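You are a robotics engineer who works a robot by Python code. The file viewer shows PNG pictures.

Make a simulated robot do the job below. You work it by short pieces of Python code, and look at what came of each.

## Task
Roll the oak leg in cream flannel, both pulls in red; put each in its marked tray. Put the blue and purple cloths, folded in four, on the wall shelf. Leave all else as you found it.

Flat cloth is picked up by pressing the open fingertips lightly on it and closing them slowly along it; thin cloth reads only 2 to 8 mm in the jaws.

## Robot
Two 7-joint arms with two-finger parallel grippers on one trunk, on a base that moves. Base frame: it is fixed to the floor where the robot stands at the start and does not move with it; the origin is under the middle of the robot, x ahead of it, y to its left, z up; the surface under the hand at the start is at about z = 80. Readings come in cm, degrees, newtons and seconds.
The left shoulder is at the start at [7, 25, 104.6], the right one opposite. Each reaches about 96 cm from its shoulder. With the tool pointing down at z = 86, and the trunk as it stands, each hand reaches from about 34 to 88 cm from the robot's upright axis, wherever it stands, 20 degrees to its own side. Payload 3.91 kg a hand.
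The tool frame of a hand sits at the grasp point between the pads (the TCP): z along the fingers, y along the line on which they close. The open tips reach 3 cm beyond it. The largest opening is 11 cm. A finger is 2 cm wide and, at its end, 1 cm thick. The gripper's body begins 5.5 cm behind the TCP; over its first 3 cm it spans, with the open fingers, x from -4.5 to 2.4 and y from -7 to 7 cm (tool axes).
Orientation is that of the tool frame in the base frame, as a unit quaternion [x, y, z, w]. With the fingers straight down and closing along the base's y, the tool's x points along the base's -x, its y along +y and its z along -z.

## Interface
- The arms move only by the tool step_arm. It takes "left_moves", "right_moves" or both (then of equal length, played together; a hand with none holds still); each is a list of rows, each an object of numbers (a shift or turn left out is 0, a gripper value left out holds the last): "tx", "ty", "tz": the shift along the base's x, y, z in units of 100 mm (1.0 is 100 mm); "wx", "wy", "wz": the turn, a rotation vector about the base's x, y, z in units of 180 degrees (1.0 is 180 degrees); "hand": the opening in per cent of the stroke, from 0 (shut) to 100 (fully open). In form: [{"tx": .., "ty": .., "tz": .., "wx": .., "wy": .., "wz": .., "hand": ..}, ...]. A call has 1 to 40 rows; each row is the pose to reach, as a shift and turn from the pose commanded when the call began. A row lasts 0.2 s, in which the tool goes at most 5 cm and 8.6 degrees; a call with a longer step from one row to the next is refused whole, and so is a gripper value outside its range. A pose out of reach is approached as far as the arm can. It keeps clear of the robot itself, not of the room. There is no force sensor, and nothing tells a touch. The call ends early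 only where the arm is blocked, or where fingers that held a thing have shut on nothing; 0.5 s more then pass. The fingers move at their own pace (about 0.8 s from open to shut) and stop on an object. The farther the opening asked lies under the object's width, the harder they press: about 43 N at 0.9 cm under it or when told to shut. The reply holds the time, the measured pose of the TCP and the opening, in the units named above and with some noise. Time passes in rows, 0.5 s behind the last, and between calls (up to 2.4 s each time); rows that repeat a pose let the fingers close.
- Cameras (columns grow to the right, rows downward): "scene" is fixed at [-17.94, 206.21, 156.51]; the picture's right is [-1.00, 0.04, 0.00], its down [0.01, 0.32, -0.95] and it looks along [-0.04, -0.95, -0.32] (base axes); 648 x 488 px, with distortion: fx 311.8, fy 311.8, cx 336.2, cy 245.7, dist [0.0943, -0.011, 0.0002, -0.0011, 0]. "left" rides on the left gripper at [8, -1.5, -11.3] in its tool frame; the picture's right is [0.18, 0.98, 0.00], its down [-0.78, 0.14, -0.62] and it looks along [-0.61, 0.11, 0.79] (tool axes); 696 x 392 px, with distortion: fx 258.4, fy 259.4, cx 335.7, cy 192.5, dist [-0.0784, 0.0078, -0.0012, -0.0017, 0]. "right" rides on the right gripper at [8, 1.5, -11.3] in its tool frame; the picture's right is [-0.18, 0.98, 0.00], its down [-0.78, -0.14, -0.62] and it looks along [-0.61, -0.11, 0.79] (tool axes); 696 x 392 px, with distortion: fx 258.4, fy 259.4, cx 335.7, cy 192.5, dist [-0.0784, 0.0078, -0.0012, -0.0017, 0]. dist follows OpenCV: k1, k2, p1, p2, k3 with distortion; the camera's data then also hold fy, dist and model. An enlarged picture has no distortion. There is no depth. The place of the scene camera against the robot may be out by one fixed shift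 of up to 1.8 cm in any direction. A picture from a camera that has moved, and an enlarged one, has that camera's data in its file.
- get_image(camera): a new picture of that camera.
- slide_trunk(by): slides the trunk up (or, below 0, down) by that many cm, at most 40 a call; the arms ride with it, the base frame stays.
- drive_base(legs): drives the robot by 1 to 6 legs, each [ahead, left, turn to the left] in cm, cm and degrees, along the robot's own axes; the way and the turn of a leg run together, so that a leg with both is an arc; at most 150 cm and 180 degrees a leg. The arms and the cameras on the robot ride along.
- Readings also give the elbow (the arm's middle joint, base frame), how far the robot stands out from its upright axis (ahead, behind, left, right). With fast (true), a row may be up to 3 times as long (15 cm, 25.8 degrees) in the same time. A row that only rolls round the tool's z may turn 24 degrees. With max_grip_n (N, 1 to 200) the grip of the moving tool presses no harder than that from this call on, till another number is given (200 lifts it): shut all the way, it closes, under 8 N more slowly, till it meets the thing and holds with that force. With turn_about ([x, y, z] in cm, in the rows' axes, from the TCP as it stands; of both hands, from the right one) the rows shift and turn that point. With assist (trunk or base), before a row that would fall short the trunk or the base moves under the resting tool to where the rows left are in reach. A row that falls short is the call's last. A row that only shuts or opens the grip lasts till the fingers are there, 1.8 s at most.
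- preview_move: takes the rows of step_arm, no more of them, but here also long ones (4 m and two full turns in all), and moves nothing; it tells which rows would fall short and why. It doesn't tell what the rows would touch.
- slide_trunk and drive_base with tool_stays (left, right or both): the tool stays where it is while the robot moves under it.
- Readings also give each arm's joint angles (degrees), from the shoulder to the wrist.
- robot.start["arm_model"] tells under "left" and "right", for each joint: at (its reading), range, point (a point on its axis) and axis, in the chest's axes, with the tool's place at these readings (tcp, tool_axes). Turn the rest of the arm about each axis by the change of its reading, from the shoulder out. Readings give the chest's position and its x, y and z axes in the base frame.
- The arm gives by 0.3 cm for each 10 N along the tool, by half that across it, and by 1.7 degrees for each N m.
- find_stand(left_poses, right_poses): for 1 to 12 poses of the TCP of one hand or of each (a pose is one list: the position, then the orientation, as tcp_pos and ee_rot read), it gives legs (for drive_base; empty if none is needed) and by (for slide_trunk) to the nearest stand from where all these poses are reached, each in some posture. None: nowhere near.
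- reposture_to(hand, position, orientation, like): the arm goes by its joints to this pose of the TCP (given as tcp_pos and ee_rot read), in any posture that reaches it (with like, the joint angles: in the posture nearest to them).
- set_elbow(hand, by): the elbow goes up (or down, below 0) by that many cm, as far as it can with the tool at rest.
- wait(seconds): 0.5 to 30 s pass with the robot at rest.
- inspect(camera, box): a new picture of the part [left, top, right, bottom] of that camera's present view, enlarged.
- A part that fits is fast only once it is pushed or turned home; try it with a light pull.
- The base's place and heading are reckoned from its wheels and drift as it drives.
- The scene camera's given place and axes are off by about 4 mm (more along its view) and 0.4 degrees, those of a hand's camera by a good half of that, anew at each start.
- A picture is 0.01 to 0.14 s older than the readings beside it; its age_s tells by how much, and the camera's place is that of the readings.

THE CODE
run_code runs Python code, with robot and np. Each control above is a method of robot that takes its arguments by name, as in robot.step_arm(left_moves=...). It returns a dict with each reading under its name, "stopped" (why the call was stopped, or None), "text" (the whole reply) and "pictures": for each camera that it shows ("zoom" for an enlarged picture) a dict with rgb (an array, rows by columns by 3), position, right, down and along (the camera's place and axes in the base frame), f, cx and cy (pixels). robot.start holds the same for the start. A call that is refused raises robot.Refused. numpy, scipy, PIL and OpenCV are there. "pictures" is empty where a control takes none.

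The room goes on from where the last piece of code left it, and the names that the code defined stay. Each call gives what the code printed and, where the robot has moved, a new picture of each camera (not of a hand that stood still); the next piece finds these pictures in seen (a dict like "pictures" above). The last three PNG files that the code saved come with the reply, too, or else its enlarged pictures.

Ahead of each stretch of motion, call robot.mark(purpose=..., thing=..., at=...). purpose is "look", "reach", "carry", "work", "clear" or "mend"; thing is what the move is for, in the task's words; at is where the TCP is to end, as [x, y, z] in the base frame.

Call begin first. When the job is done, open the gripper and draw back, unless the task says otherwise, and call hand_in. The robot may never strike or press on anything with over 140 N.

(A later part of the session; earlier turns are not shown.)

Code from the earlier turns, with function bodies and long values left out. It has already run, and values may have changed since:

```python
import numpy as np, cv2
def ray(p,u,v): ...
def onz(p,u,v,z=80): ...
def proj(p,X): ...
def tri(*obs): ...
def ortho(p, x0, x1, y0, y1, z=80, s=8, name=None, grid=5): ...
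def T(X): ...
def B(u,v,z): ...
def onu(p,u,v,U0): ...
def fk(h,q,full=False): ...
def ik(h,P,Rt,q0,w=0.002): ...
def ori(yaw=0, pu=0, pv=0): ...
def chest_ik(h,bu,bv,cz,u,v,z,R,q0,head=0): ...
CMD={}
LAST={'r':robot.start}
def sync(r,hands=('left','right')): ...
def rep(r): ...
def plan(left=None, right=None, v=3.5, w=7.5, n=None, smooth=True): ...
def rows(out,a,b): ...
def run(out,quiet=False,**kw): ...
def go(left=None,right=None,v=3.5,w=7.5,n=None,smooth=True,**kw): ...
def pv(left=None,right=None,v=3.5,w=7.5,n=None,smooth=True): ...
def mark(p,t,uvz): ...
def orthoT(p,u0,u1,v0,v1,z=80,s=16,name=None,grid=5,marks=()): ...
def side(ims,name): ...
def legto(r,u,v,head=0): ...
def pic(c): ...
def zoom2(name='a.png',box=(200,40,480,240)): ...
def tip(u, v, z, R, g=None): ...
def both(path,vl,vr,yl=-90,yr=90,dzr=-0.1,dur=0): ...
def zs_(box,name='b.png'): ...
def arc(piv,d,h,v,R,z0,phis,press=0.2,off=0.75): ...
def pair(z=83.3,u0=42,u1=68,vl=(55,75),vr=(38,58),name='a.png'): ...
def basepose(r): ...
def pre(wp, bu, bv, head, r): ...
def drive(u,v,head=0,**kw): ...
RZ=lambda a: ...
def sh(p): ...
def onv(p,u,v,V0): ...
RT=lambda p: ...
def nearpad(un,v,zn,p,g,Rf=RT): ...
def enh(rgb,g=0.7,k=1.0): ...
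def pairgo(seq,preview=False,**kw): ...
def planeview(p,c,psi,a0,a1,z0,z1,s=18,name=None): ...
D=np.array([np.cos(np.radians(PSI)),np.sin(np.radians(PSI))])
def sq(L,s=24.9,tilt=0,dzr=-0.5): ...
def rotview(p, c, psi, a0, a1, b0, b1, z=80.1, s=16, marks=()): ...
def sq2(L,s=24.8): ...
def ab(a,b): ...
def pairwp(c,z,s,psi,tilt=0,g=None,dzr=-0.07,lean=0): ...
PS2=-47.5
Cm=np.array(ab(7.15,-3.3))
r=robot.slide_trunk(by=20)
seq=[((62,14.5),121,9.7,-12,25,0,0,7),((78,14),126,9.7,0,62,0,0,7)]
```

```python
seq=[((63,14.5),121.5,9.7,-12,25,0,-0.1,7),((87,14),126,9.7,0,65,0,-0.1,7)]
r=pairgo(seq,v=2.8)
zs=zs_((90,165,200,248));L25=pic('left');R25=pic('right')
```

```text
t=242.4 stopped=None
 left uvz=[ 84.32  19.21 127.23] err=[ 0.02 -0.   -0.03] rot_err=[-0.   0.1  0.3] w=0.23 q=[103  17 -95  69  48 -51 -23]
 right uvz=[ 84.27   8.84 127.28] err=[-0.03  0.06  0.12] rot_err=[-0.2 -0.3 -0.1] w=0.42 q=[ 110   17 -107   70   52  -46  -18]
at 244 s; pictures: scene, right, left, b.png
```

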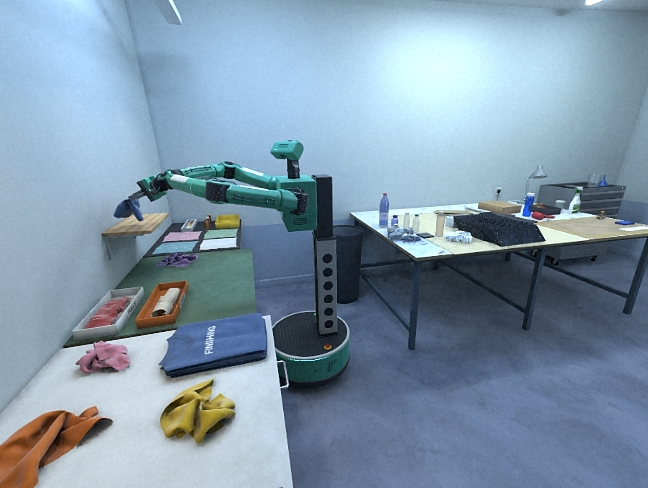

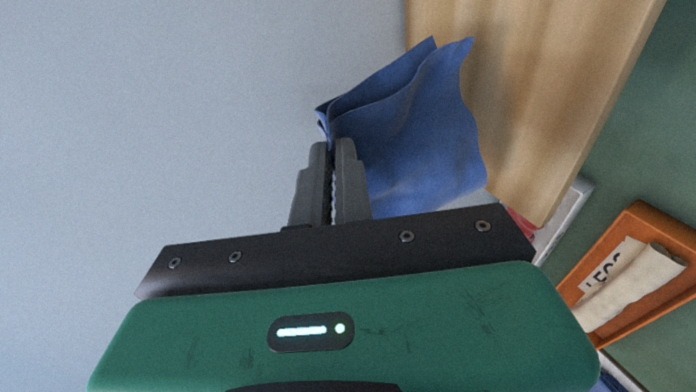

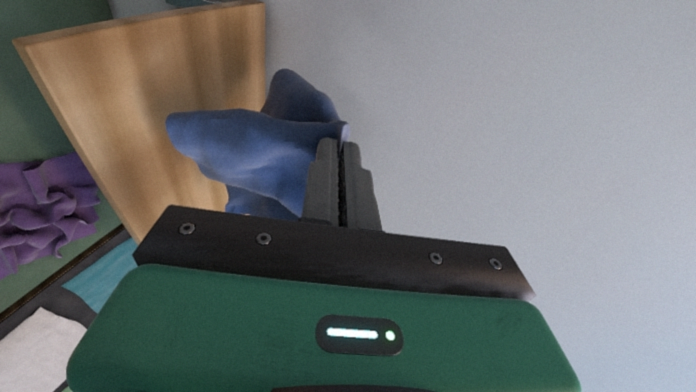

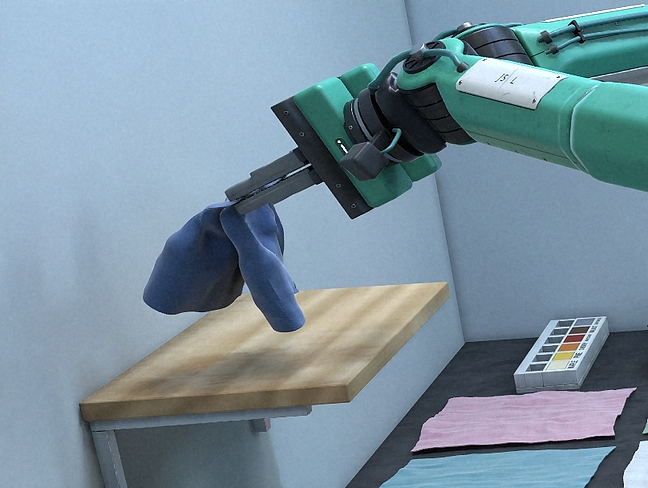

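```python
S=sh(zs)
for nm,obs in dict(near=((S,288,329),(L25,170,124)),far=((S,150,305),(L25,282,71)),
   shelfFL=((S,349,384),(L25,13,40)),shelfBL=((S,80,404),(L25,262,4)),shelfFL2=((L25,13,40),(R25,541,226))).items():
    X,e=tri(*obs);print(nm,T(X),np.round(e,2))
for z in (109.5,110,110.5):
    print(z,T(onz(L25,13,40,z)),T(onz(L25,262,4,z)),T(onz(R25,541,226,z)),T(onz(S,349,384,z)),T(onz(S,80,404,z)),T(onz(S,447,282,z)))
print(proj(S,CMD['left'][0]+3*CMD['left'][1].apply([0,0,1])))
```

```text
near [ 85.03  17.24 113.9 ] [0.38 0.38]
far [ 94.93  19.37 117.02] [0.49 0.49]
shelfFL [ 79.62  23.11 109.99] [0. 0.]
shelfBL [100.9   22.86 109.59] [0.15 0.15]
shelfFL2 [ 80.26  22.63 108.29] [0.21 0.21]
109.5 [ 79.74  22.97 109.5 ] [100.79  22.86 109.5 ] [ 80.14  21.4  109.5 ] [ 80.16  21.17 109.5 ] [101.32  22.05 109.5 ] [ 80.52 -22.09 109.5 ]
110 [ 79.62  23.11 110.  ] [100.15  22.99 110.  ] [ 80.    20.87 110.  ] [ 79.61  23.13 110.  ] [100.54  24.   110.  ] [ 79.97 -19.67 110.  ]
110.5 [ 79.49  23.25 110.5 ] [ 99.52  23.13 110.5 ] [ 79.86  20.35 110.5 ] [ 79.06  25.09 110.5 ] [ 99.77  25.96 110.5 ] [ 79.41 -17.25 110.5 ]
[[236.02 203.55]]
at 244 s; pictures: none, as the robot has not moved
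```

```python
seq=[((94,13),125.5,9.7,0,74,0,-0.2,7),((98,12.5),123.4,9.7,0,79,0,-0.2,7)]
pairgo(seq,True,v=1.8)
r=pairgo(seq,v=1.8)
zs=zs_((85,175,175,243));L26=pic('left');R26=pic('right')
```

```text
rows 7
every row is in reach
t=246.7 stopped=None
 left uvz=[ 95.08  17.7  124.04] err=[ 0.   -0.02  0.07] rot_err=[-0.1  0.1  0.1] w=0.23 q=[ 94   2 -95  37  30 -30 -19]
 right uvz=[ 95.12   7.34 123.84] err=[0.04 0.06 0.07] rot_err=[-0.2 -0.2  0.1] w=0.38 q=[  98    7 -106   42   32  -26  -12]
at 247 s; pictures: scene, right, left, b.png
```

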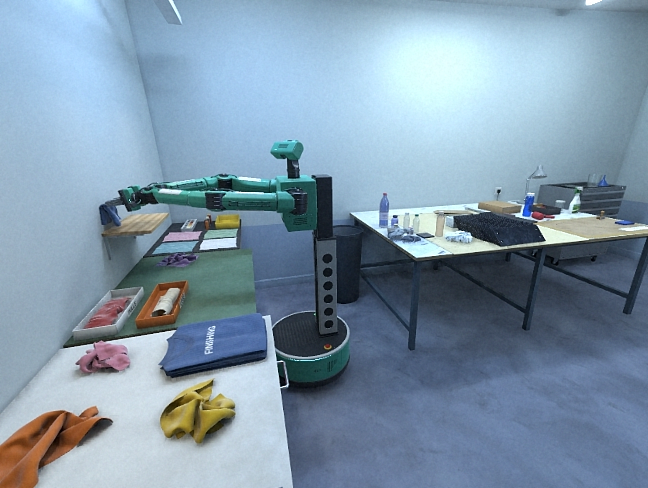

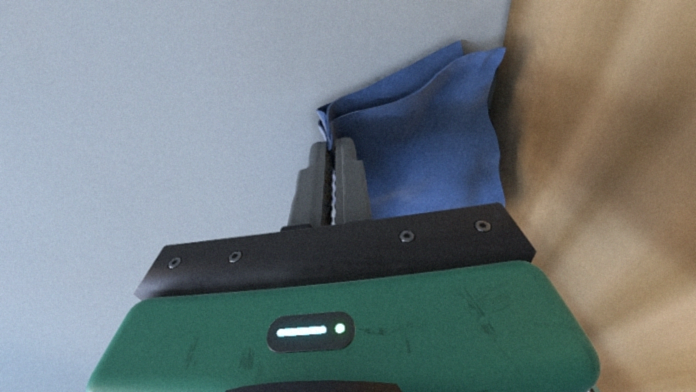

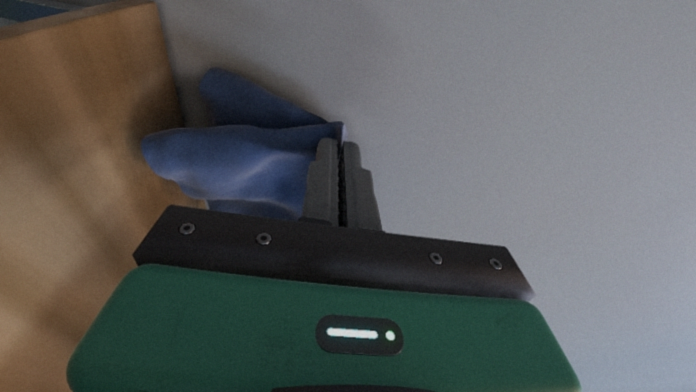

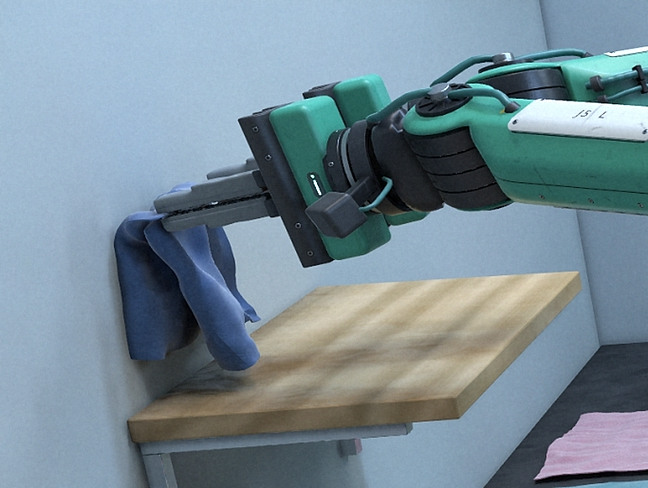

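```python
S=sh(zs)
for nm,obs in dict(near=((S,243,366),(L26,144,148)),far=((S,135,358),(L26,208,72))).items():
    X,e=tri(*obs);print(nm,T(X),np.round(e,2))
for nm,p in dict(c1=(503,47),c2=(461,41)).items():
    for v in (4.5,5.5,6.5): print(nm,T(onv(R26,*p,v)))
print(T(onv(S,260,318,5.5)))
zl=robot.inspect(camera='left',box=[90,30,390,230])['pictures']['zoom'];zr=robot.inspect(camera='right',box=[280,10,580,230])['pictures']['zoom']
side([enh(zl['rgb']),enh(zr['rgb'])],'a.png')
```

```text
near [ 95.55  15.71 111.48] [0.05 0.05]
far [101.02  19.15 113.31] [0.12 0.12]
c1 [100.66   4.5  110.44]
c1 [103.06   5.5  108.32]
c1 [105.47   6.5  106.21]
c2 [103.37   4.5  111.92]
c2 [106.19   5.5  110.03]
c2 [109.01   6.5  108.14]
[ 97.32   5.5  112.85]
at 247 s; pictures: a.png
```

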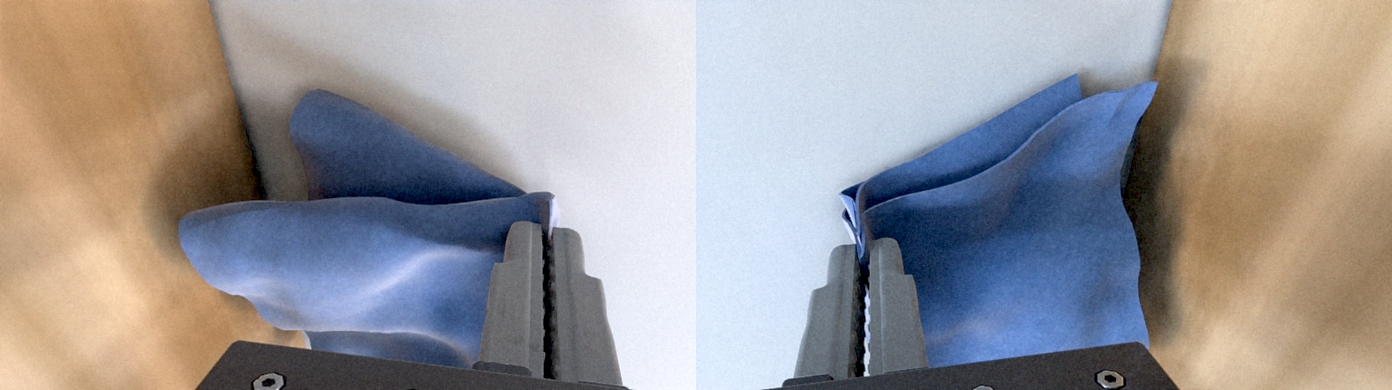

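```python
seq=[((97.5,12.8),121.6,9.7,0,79,0,-0.6,7),((95.5,13),120.9,9.7,0,79,0,-0.7,7),((91.5,13.2),119.9,9.7,0,78,0,-0.7,7)]
r=pairgo(seq,v=1.0)
zs=zs_((85,175,175,243));L26=pic('left');R26=pic('right')
```

```text
t=249.7 stopped=None
 left uvz=[ 88.54  18.39 120.5 ] err=[-0.05 -0.02 -0.02] rot_err=[-0.1 -0.2  0.1] w=0.23 q=[ 93  14 -96  63  19 -42  -7]
 right uvz=[ 88.52   7.99 119.87] err=[-0.07  0.01  0.05] rot_err=[ 0.  -0.6  0.1] w=0.38 q=[  97   16 -104   65   19  -39    1]
at 250 s; pictures: scene, right, left, b.png
```

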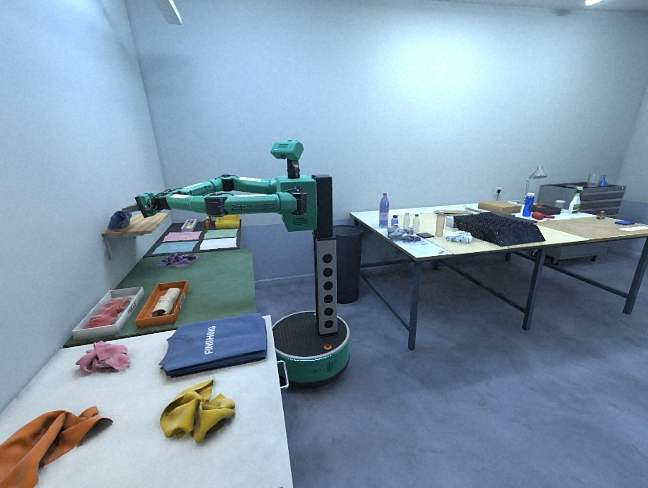

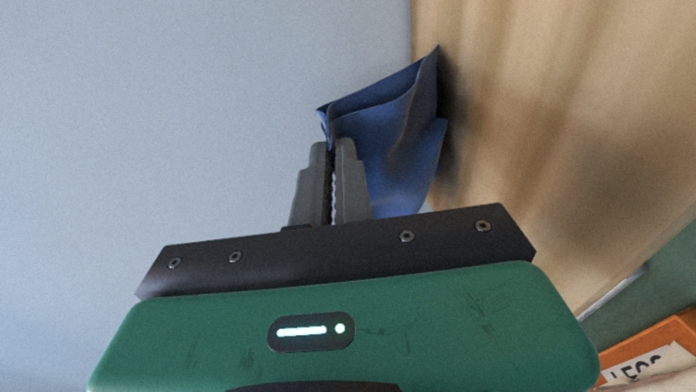

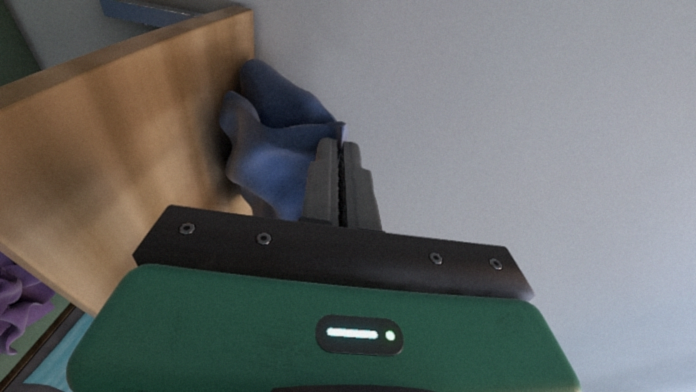

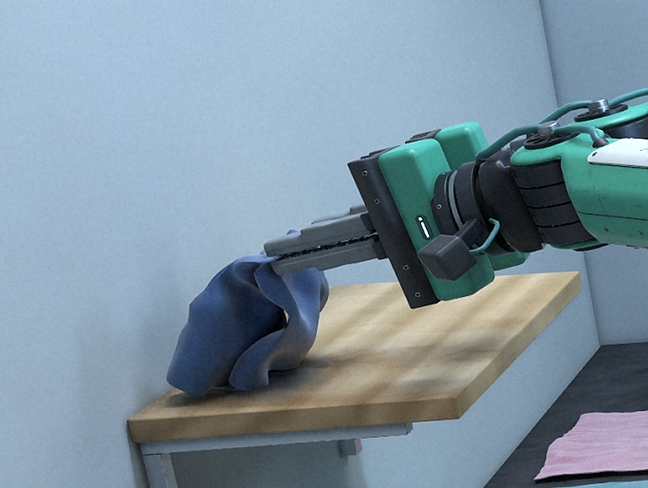

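```python
zl=robot.inspect(camera='left',box=[170,40,400,230])['pictures']['zoom'];zr=robot.inspect(camera='right',box=[280,20,520,230])['pictures']['zoom']
side([enh(zl['rgb']),enh(zr['rgb'])],'a.png')
for p in ((439,45),(447,118),(436,120),(420,210)): print(T(onz(R26,*p,110)))
print(T(onz(sh(zs),232,386,110)),T(onz(sh(zs),172,386,111)))
```

```text
[ 96.06   4.98 110.  ]
[ 94.06   9.78 110.  ]
[ 95.62  10.78 110.  ]
[ 97.12  24.08 110.  ]
[ 96.66  15.56 110.  ] [ 99.43  18.5  111.  ]
at 250 s; pictures: a.png
```

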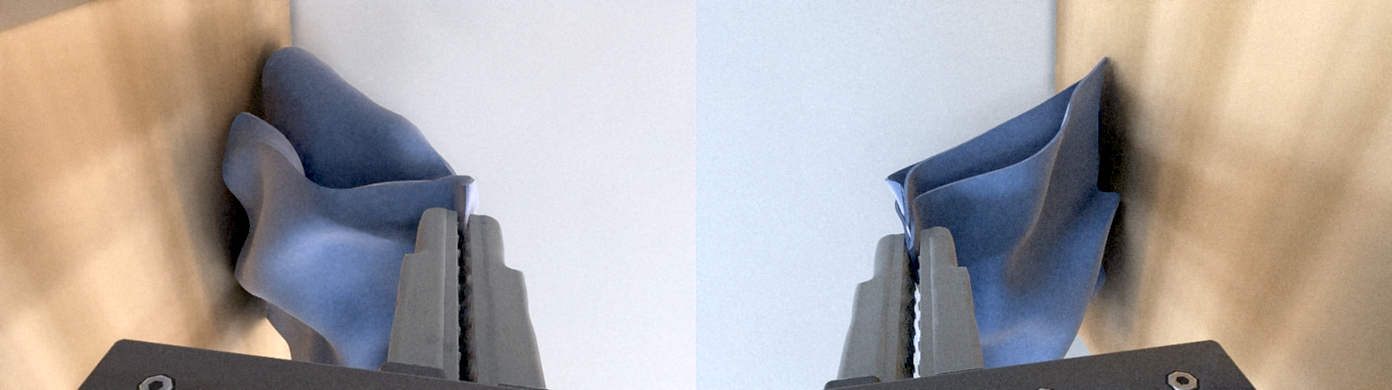

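```python
seq=[((88,13.2),117.2,9.7,0,77,0,-0.6,7),((85.2,13.2),114,9.7,0,75,0,-0.3,7),((83.9,13.2),111.6,9.7,0,73,0,-0.1,7)]
r=pairgo(seq,v=1.2)
zs=zs_((90,195,170,255));zoom2(box=(170,0,520,230))
```

```text
t=253.4 stopped=None
 left uvz=[ 81.05  18.5  112.55] err=[-0.    0.09  0.08] rot_err=[-0.3 -0.1  0.2] w=0.23 q=[ 90  20 -99  80  15 -52   1]
 right uvz=[ 81.     8.08 112.48] err=[-0.05  0.09  0.11] rot_err=[-0.3 -0.4  0.1] w=0.38 q=[  94   22 -106   82   16  -50    6]
at 253 s; pictures: scene, right, left, b.png, a.png
```

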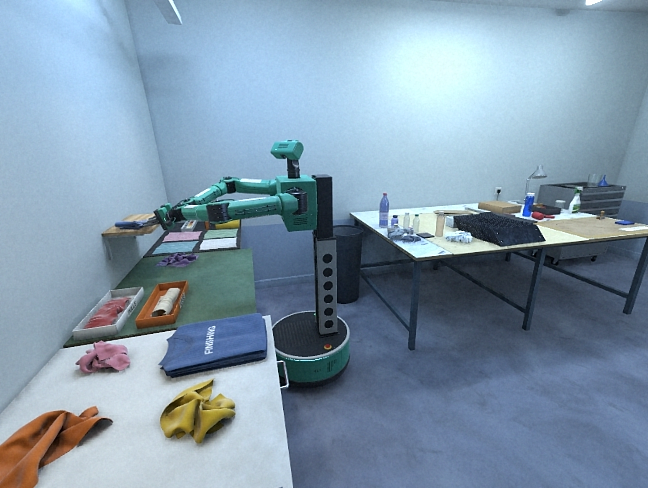

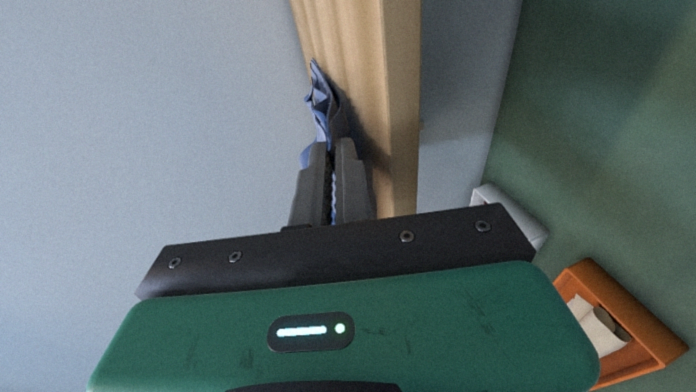

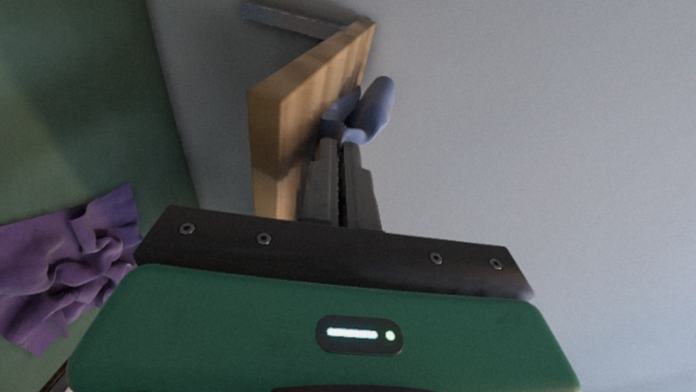

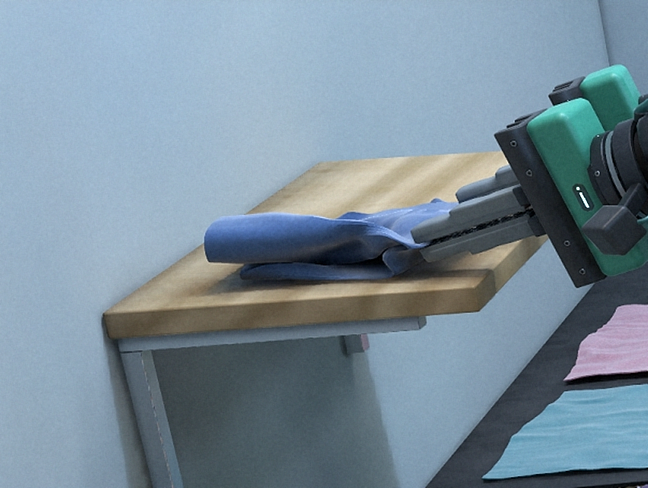

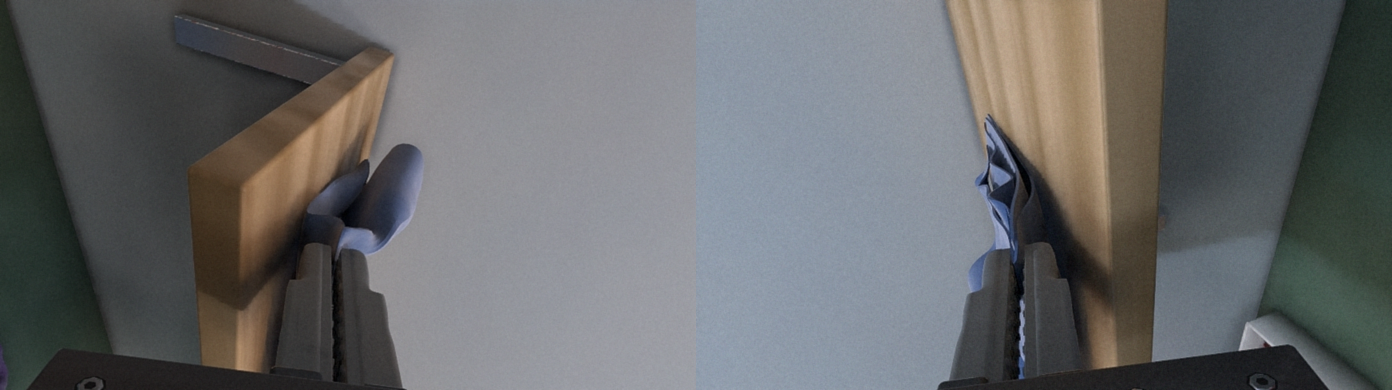

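```python
mark('clear','blue cloth',(74,18,119))
seq=[((84.1,13.2),112.05,9.7,0,73,1.5,-0.1,7),((80.5,13.2),112.3,9.7,0,72,1.5,-0.1,7),((77,13.2),119,13,0,50,1.5,-0.1,4)]
r=pairgo(seq,n=[3,4,5],smooth=False)
zs=zs_((90,195,170,255));L27=pic('left');R27=pic('right')
side([orthoT(L27,76,104,-4,28,z=110.8,s=20),orthoT(R27,76,104,-4,28,z=110.8,s=20)],'a.png')
```

```text
t=256.2 stopped=None
 left uvz=[ 74.59  19.92 121.03] err=[-0.11  0.01  0.11] rot_err=[ 0.  -0.   0.3] w=1.52 q=[101  23 -93  87  55 -68 -20]
 right uvz=[ 74.65   6.53 120.94] err=[-0.05  0.04  0.12] rot_err=[ 0.1 -0.3  0.1] w=1.48 q=[ 109   25 -104   88   60  -60  -17]
at 256 s; pictures: scene, right, left, b.png, a.png
```

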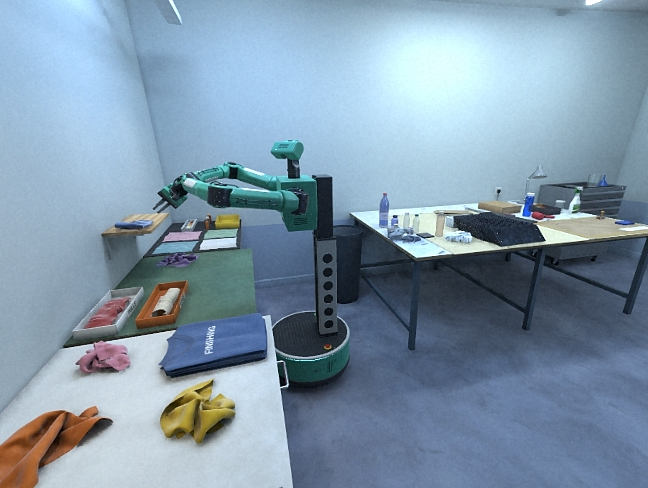

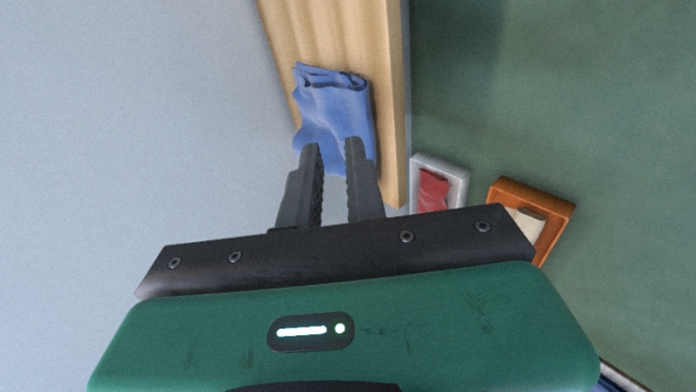

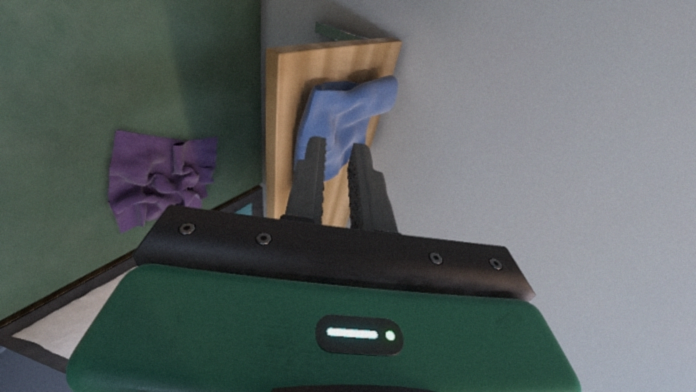

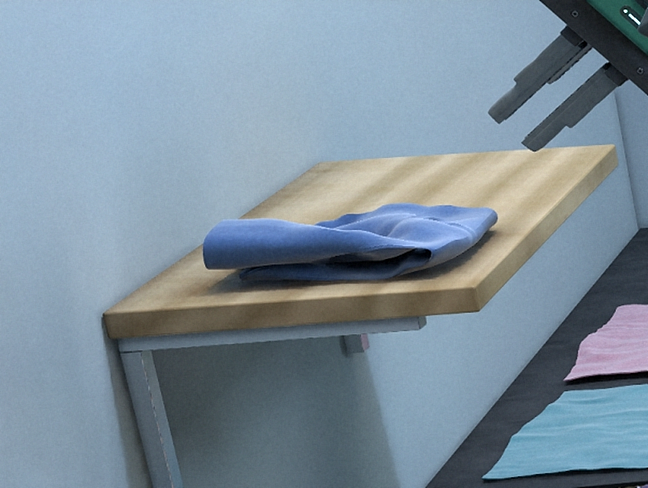

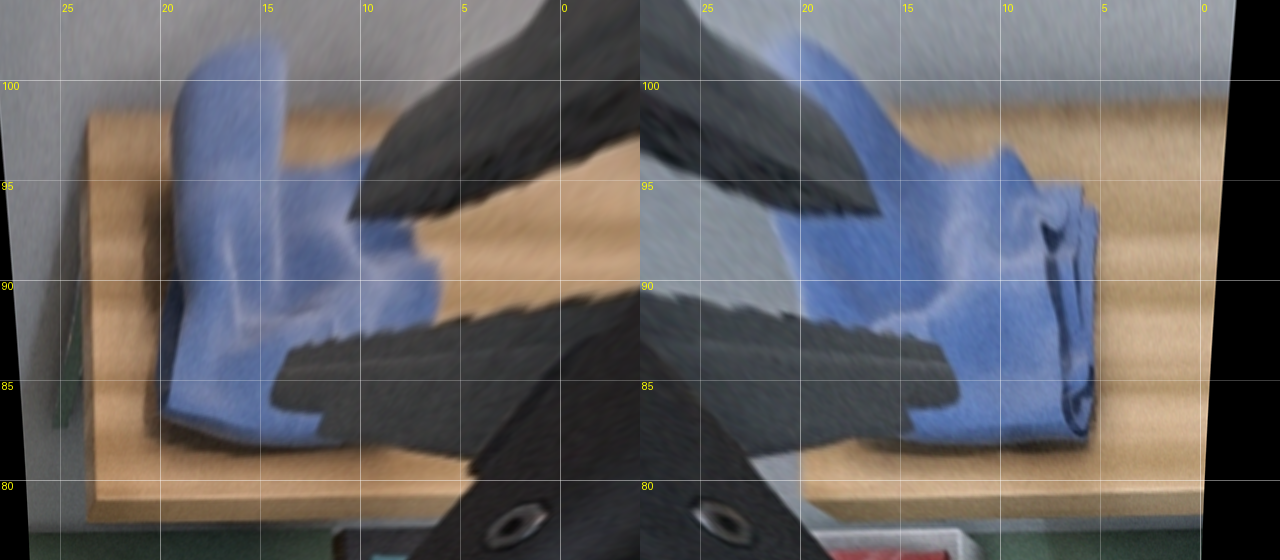

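```python
r=LAST['r']
wl=pre(tip(67,3,110.5,ori(-117),2.9),-1.8,-4.5,0,r);wr=pre(tip(65,-17.5,110.5,ori(86),2.9),-1.8,-4.5,0,r)
mark('reach','purple cloth',(72.8,2,83))
r=go(left=[wl],right=[wr],quiet=True)
r=robot.slide_trunk(by=-20);sync(r);LAST['r']=r
r=drive(-1.8,-4.5,0)
L28=pic('left');R28=pic('right')
side([orthoT(L28,60,92,-24,10,z=80.2,s=22,grid=2),orthoT(R28,60,92,-26,8,z=80.2,s=22,grid=2)],'a.png')
```

```text
t=264.1 stopped=None
 left uvz=[67.16  2.61 93.54] err=[0. 0. 0.] rot_err=[0. 0. 0.] w=2.93 q=[ 99  19 -92  73  97 -93 -62]
 right uvz=[ 65.06 -17.85  93.59] err=[0. 0. 0.] rot_err=[0. 0. 0.] w=2.89 q=[ 105   28 -101   83  104  -88  -33]
base [-1.65 -4.61  0.  ] 0.0
at 264 s; pictures: scene, right, left, a.png
```

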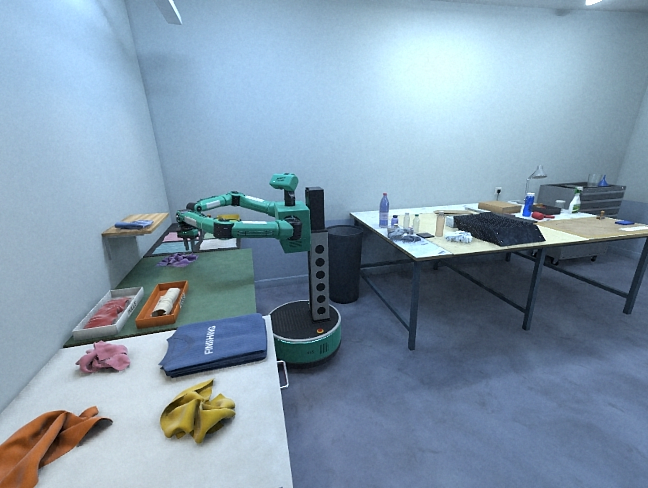

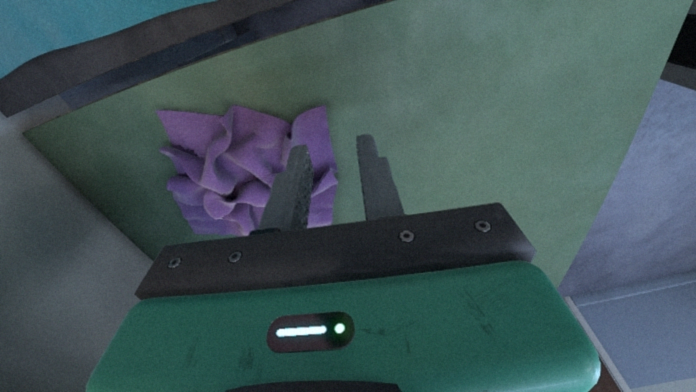

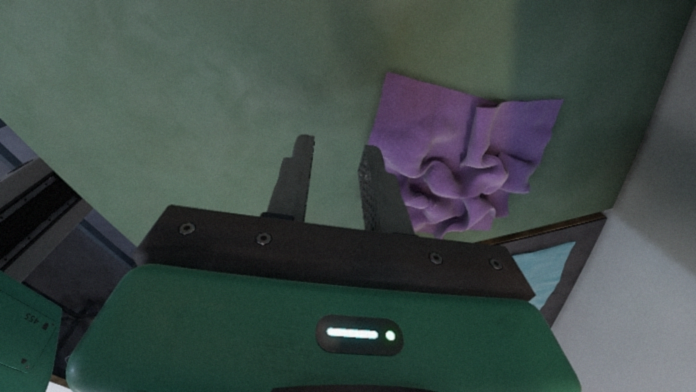

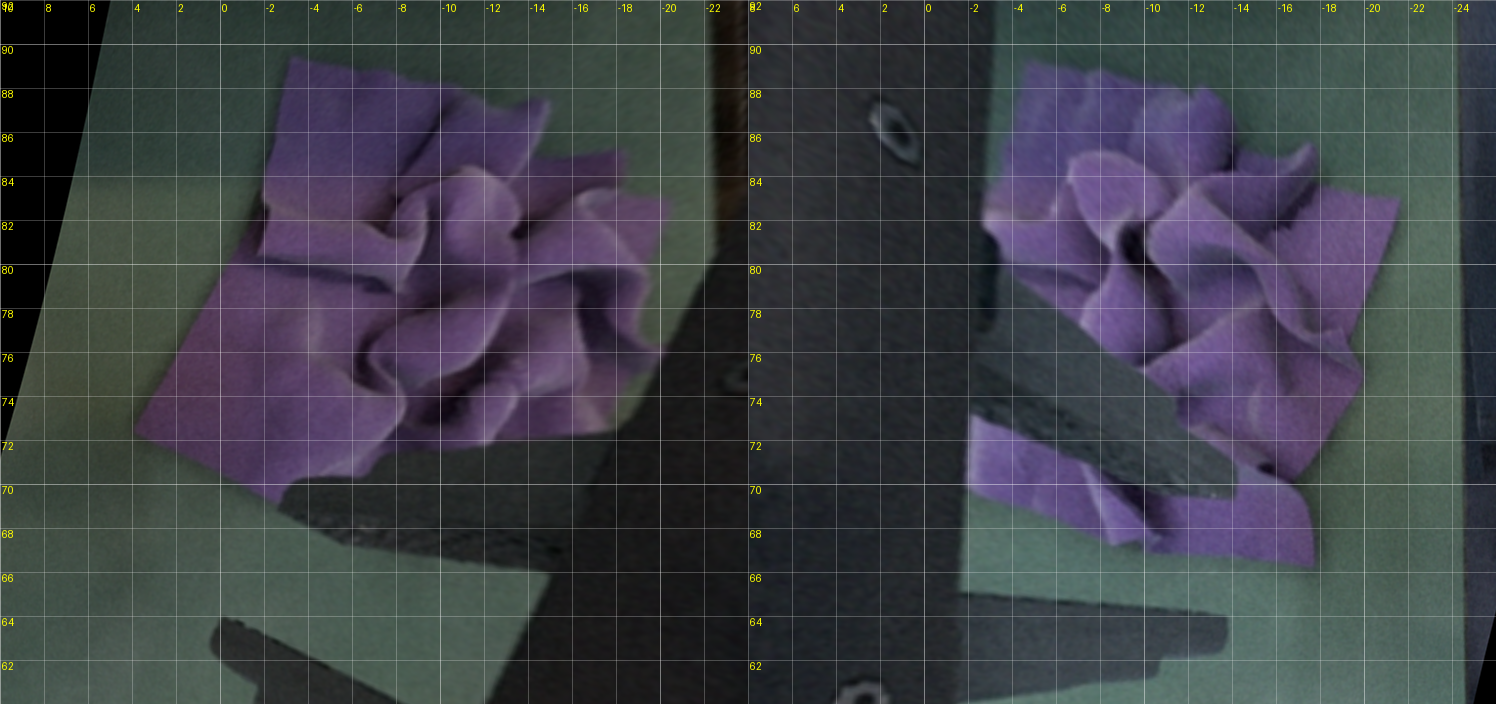

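```python
RLc=ori(-116);RRc=ori(84.5)
mark('reach','purple cloth',(72.8,2.2,82.8))
r=go(left=[((72.75,2.25,86),RLc,2.8),((72.75,2.25,82.72),None,None)],right=[((67.25,-16.5,86),RRc,2.5),((67.25,-16.5,82.65),None,None)],v=[2.5,1.0])
zoom2(box=(230,60,450,190))
```

```text
t=266.2 stopped=None
 left uvz=[72.71  2.3  82.91] err=[-0.04  0.05  0.19] rot_err=[ 0.3 -0.1 -0.2] w=2.93 q=[ 90  12 -95  58  92 -86 -70]
 right uvz=[ 67.24 -16.42  82.85] err=[-0.01  0.08  0.2 ] rot_err=[ 0.2 -0.3 -0.2] w=2.47 q=[  96   24 -104   78   98  -80  -32]
at 266 s; pictures: scene, right, left, a.png
```

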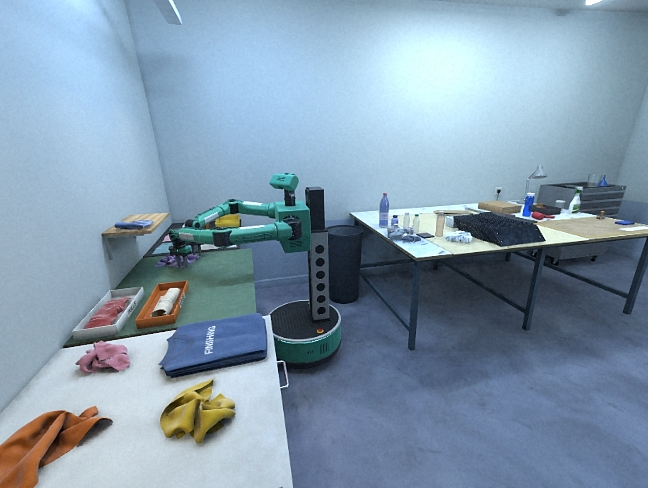

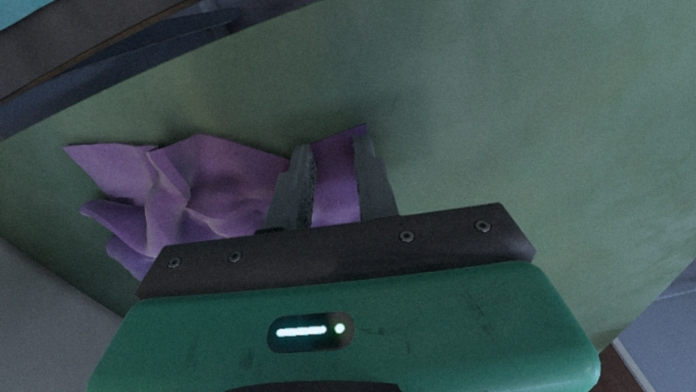

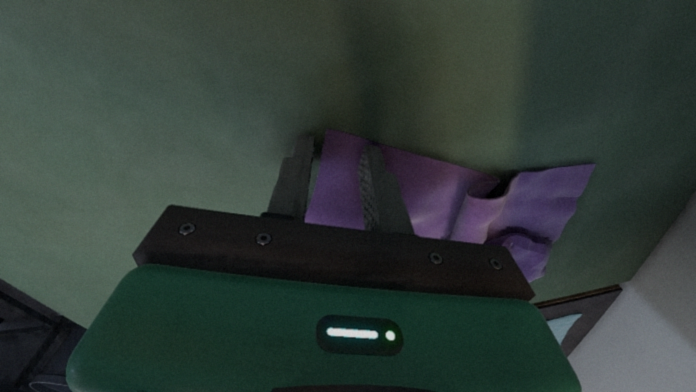

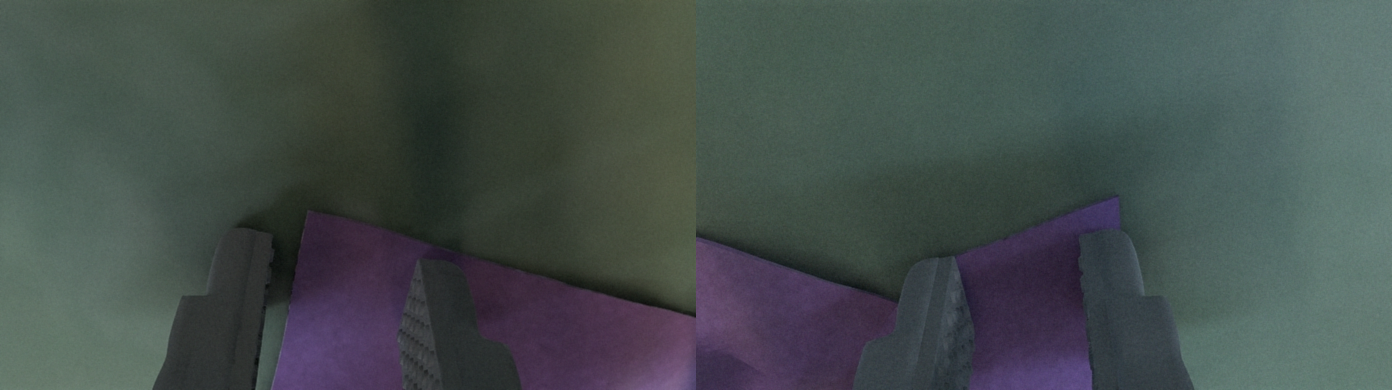

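```python
mark('work','purple cloth',(73.7,1.8,82.8))
r=go(left=[((73.75,1.75,82.76),None,0),(None,None,0)],right=[((67.95,-16.55,82.69),None,0),(None,None,0)],n=[6,1],smooth=False,max_grip_n=20)
if min(r['left_grip_width'],r['right_grip_width'])>0.06:
    r=go(left=[tip(71.5,2.5,82.3,ori(-112)),tip(62,4.5,88,ori(-95))],right=[tip(66.8,-16.5,82.3,ori(85)),tip(62,-16,88,ori(92))],v=[1.5,2.5])
zoom2(box=(150,0,530,214));zs=zs_((140,220,250,302))
```

```text
t=267.9 stopped=None
 left uvz=[73.74  1.85 82.96] err=[-0.01  0.1   0.2 ] rot_err=[-0.2 -0.1 -0.2] w=0.04 q=[ 90  10 -94  54  92 -86 -72]
 right uvz=[ 67.92 -16.43  82.87] err=[-0.03  0.12  0.18] rot_err=[ 0.1 -0.2  0. ] w=0.00 q=[  96   24 -104   76   98  -80  -34]
at 268 s; pictures: scene, right, left, a.png, b.png
```

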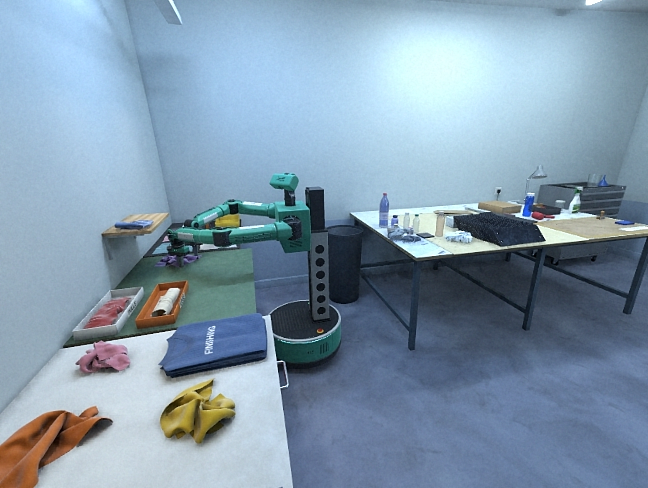

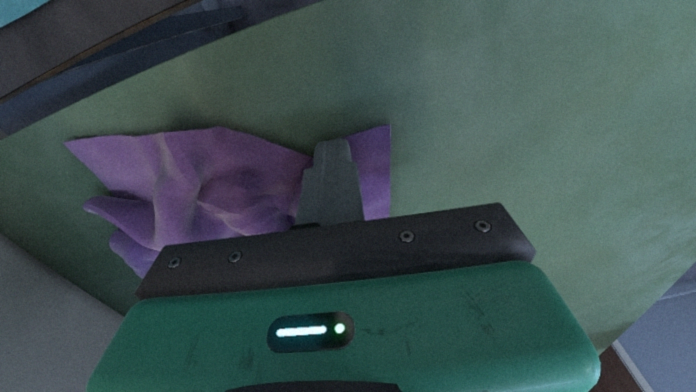

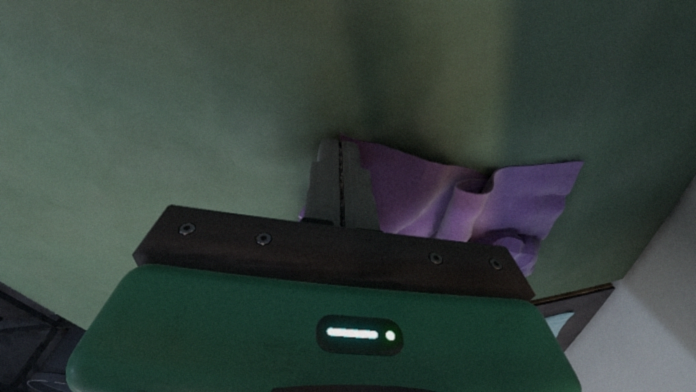

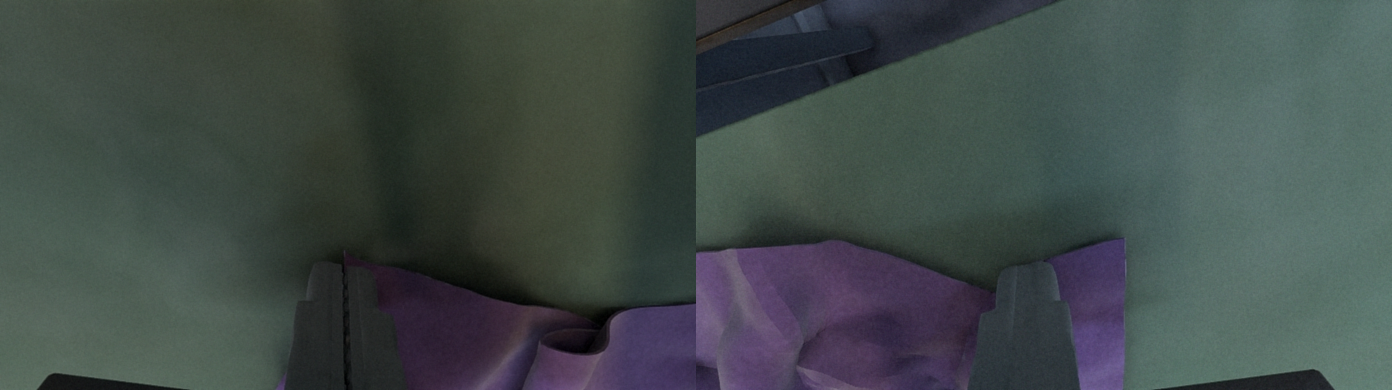

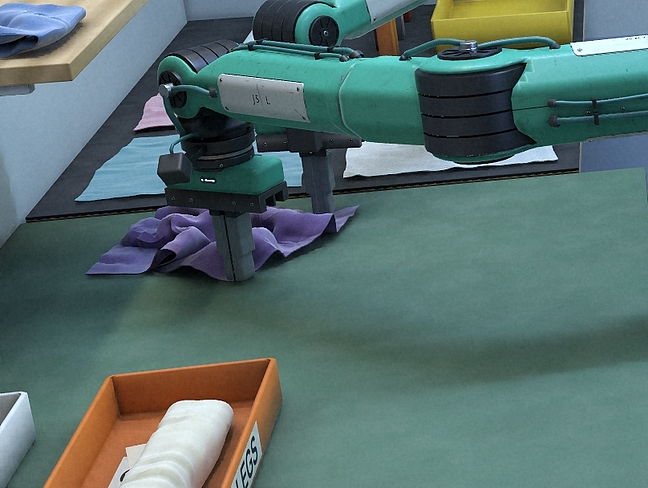

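```python
R29=pic('right');zr=robot.inspect(camera='right',box=[290,100,430,230])['pictures']['zoom'];zl=robot.inspect(camera='left',box=[290,110,400,200])['pictures']['zoom']
side([enh(zl['rgb']),enh(zr['rgb'])],'b.png')
orthoT(R29,62,76,-22,-8,z=80.0,s=45,grid=1,name='a.png')
```

```text
at 268 s; pictures: b.png, a.png
```

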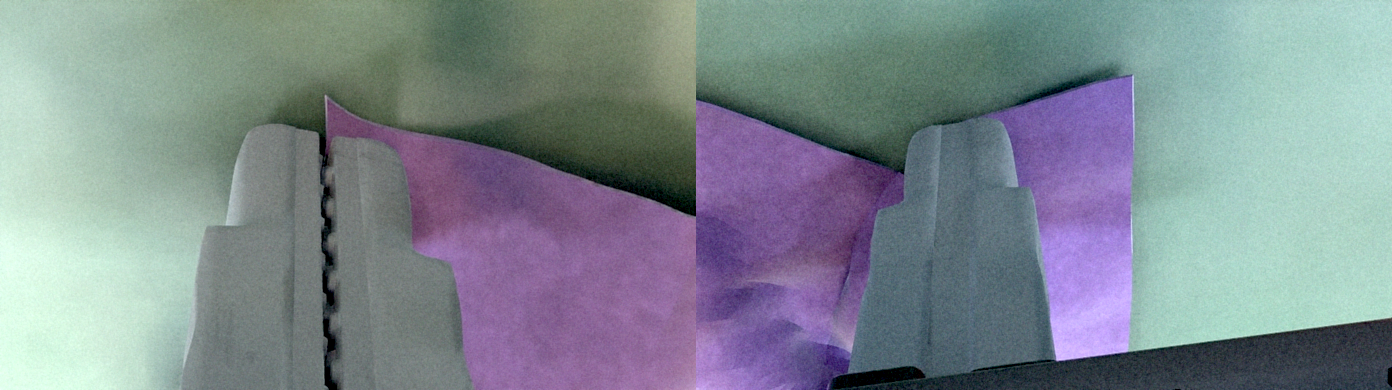

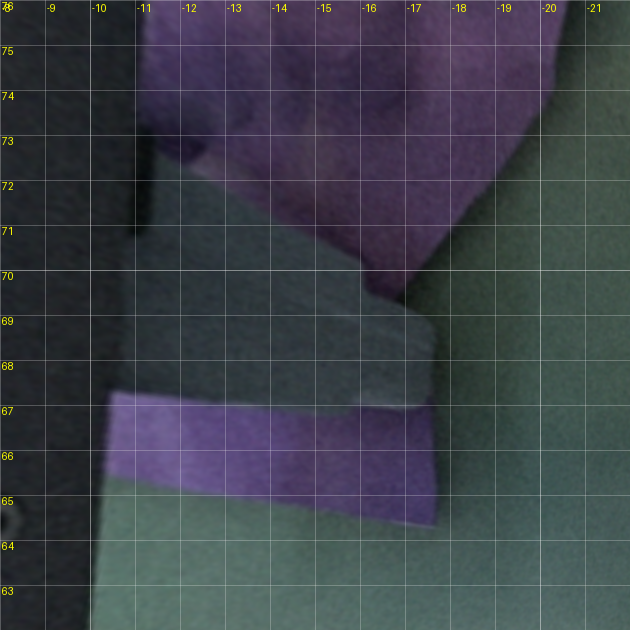

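```python
mark('mend','purple cloth',(67,-16.5,82.8))
RRc=ori(82)
r=go(right=[((67.6,-16.5,84.3),RRc,1.0),((65.6,-16.35,84.3),RRc,3.3),((65.6,-16.35,82.64),RRc,3.3)],n=[2,3,2],smooth=False)
zr=robot.inspect(camera='right',box=[260,90,430,200])['pictures']['zoom'];enh(zr['rgb']).save('a.png')
```

```text
t=269.7 stopped=None
 left uvz=[73.74  1.87 82.97] err=[-0.01  0.12  0.21] rot_err=[-0.3 -0.3 -0.1] w=0.04 q=[ 90  11 -94  55  92 -86 -72]
 right uvz=[ 65.58 -16.23  82.8 ] err=[-0.02  0.12  0.16] rot_err=[-0.3 -0.   0. ] w=3.31 q=[  97   25 -105   82   98  -80  -27]
at 270 s; pictures: scene, right, a.png
```

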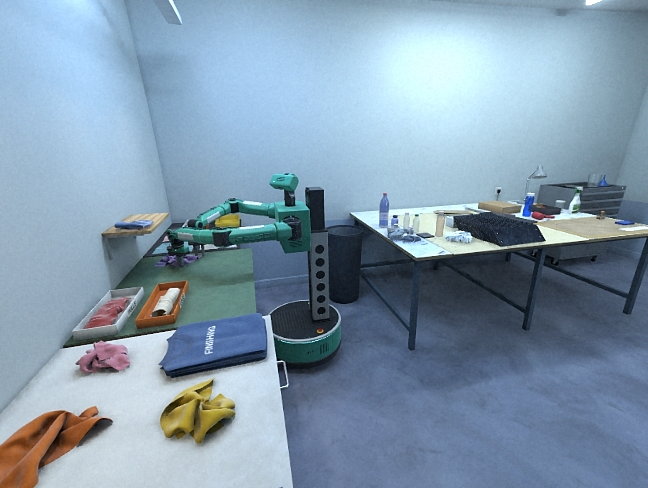

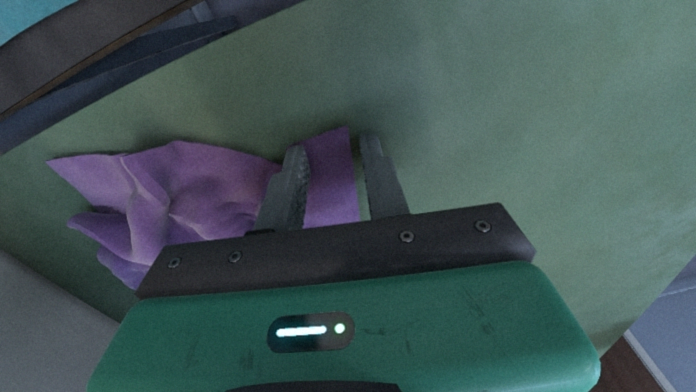

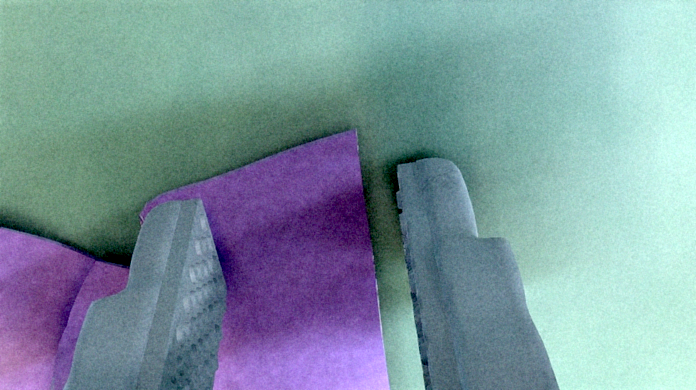

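```python
r=go(right=[((66.9,-16.5,82.64),None,0),(None,None,0)],n=[7,1],smooth=False,max_grip_n=20)
mark('work','purple cloth',(69,3,87))
r=go(left=[tip(72.5,2.2,81.5,ori(-114)),tip(69,3,84.5,ori(-107))],right=[tip(66.3,-16.5,81.5,ori(83)),tip(64,-16.3,84.5,ori(87))],v=[1.0,1.6])
zoom2(box=(200,20,480,200));zs=zs_((140,220,250,302))
```

```text
t=271.6 stopped=None
 left uvz=[73.73  1.87 82.97] err=[-0.02  0.12  0.21] rot_err=[-0.3 -0.3 -0.1] w=0.04 q=[ 90  11 -94  55  92 -86 -72]
 right uvz=[ 66.83 -16.37  82.79] err=[-0.07  0.13  0.15] rot_err=[ 0.2 -0.  -0.1] w=0.27 q=[  97   24 -104   78   98  -80  -29]
t=273.7 stopped=None
 left uvz=[68.98  3.08 87.49] err=[-0.02  0.08 -0.01] rot_err=[-0.2  0.  -0.1] w=0.04 q=[ 94  18 -94  70  95 -89 -55]
 right uvz=[ 63.99 -16.25  87.49] err=[-0.01  0.05 -0.01] rot_err=[ 0.3  0.2 -0. ] w=0.27 q=[ 101   27 -103   85  101  -83  -31]
at 274 s; pictures: scene, right, left, a.png, b.png
```

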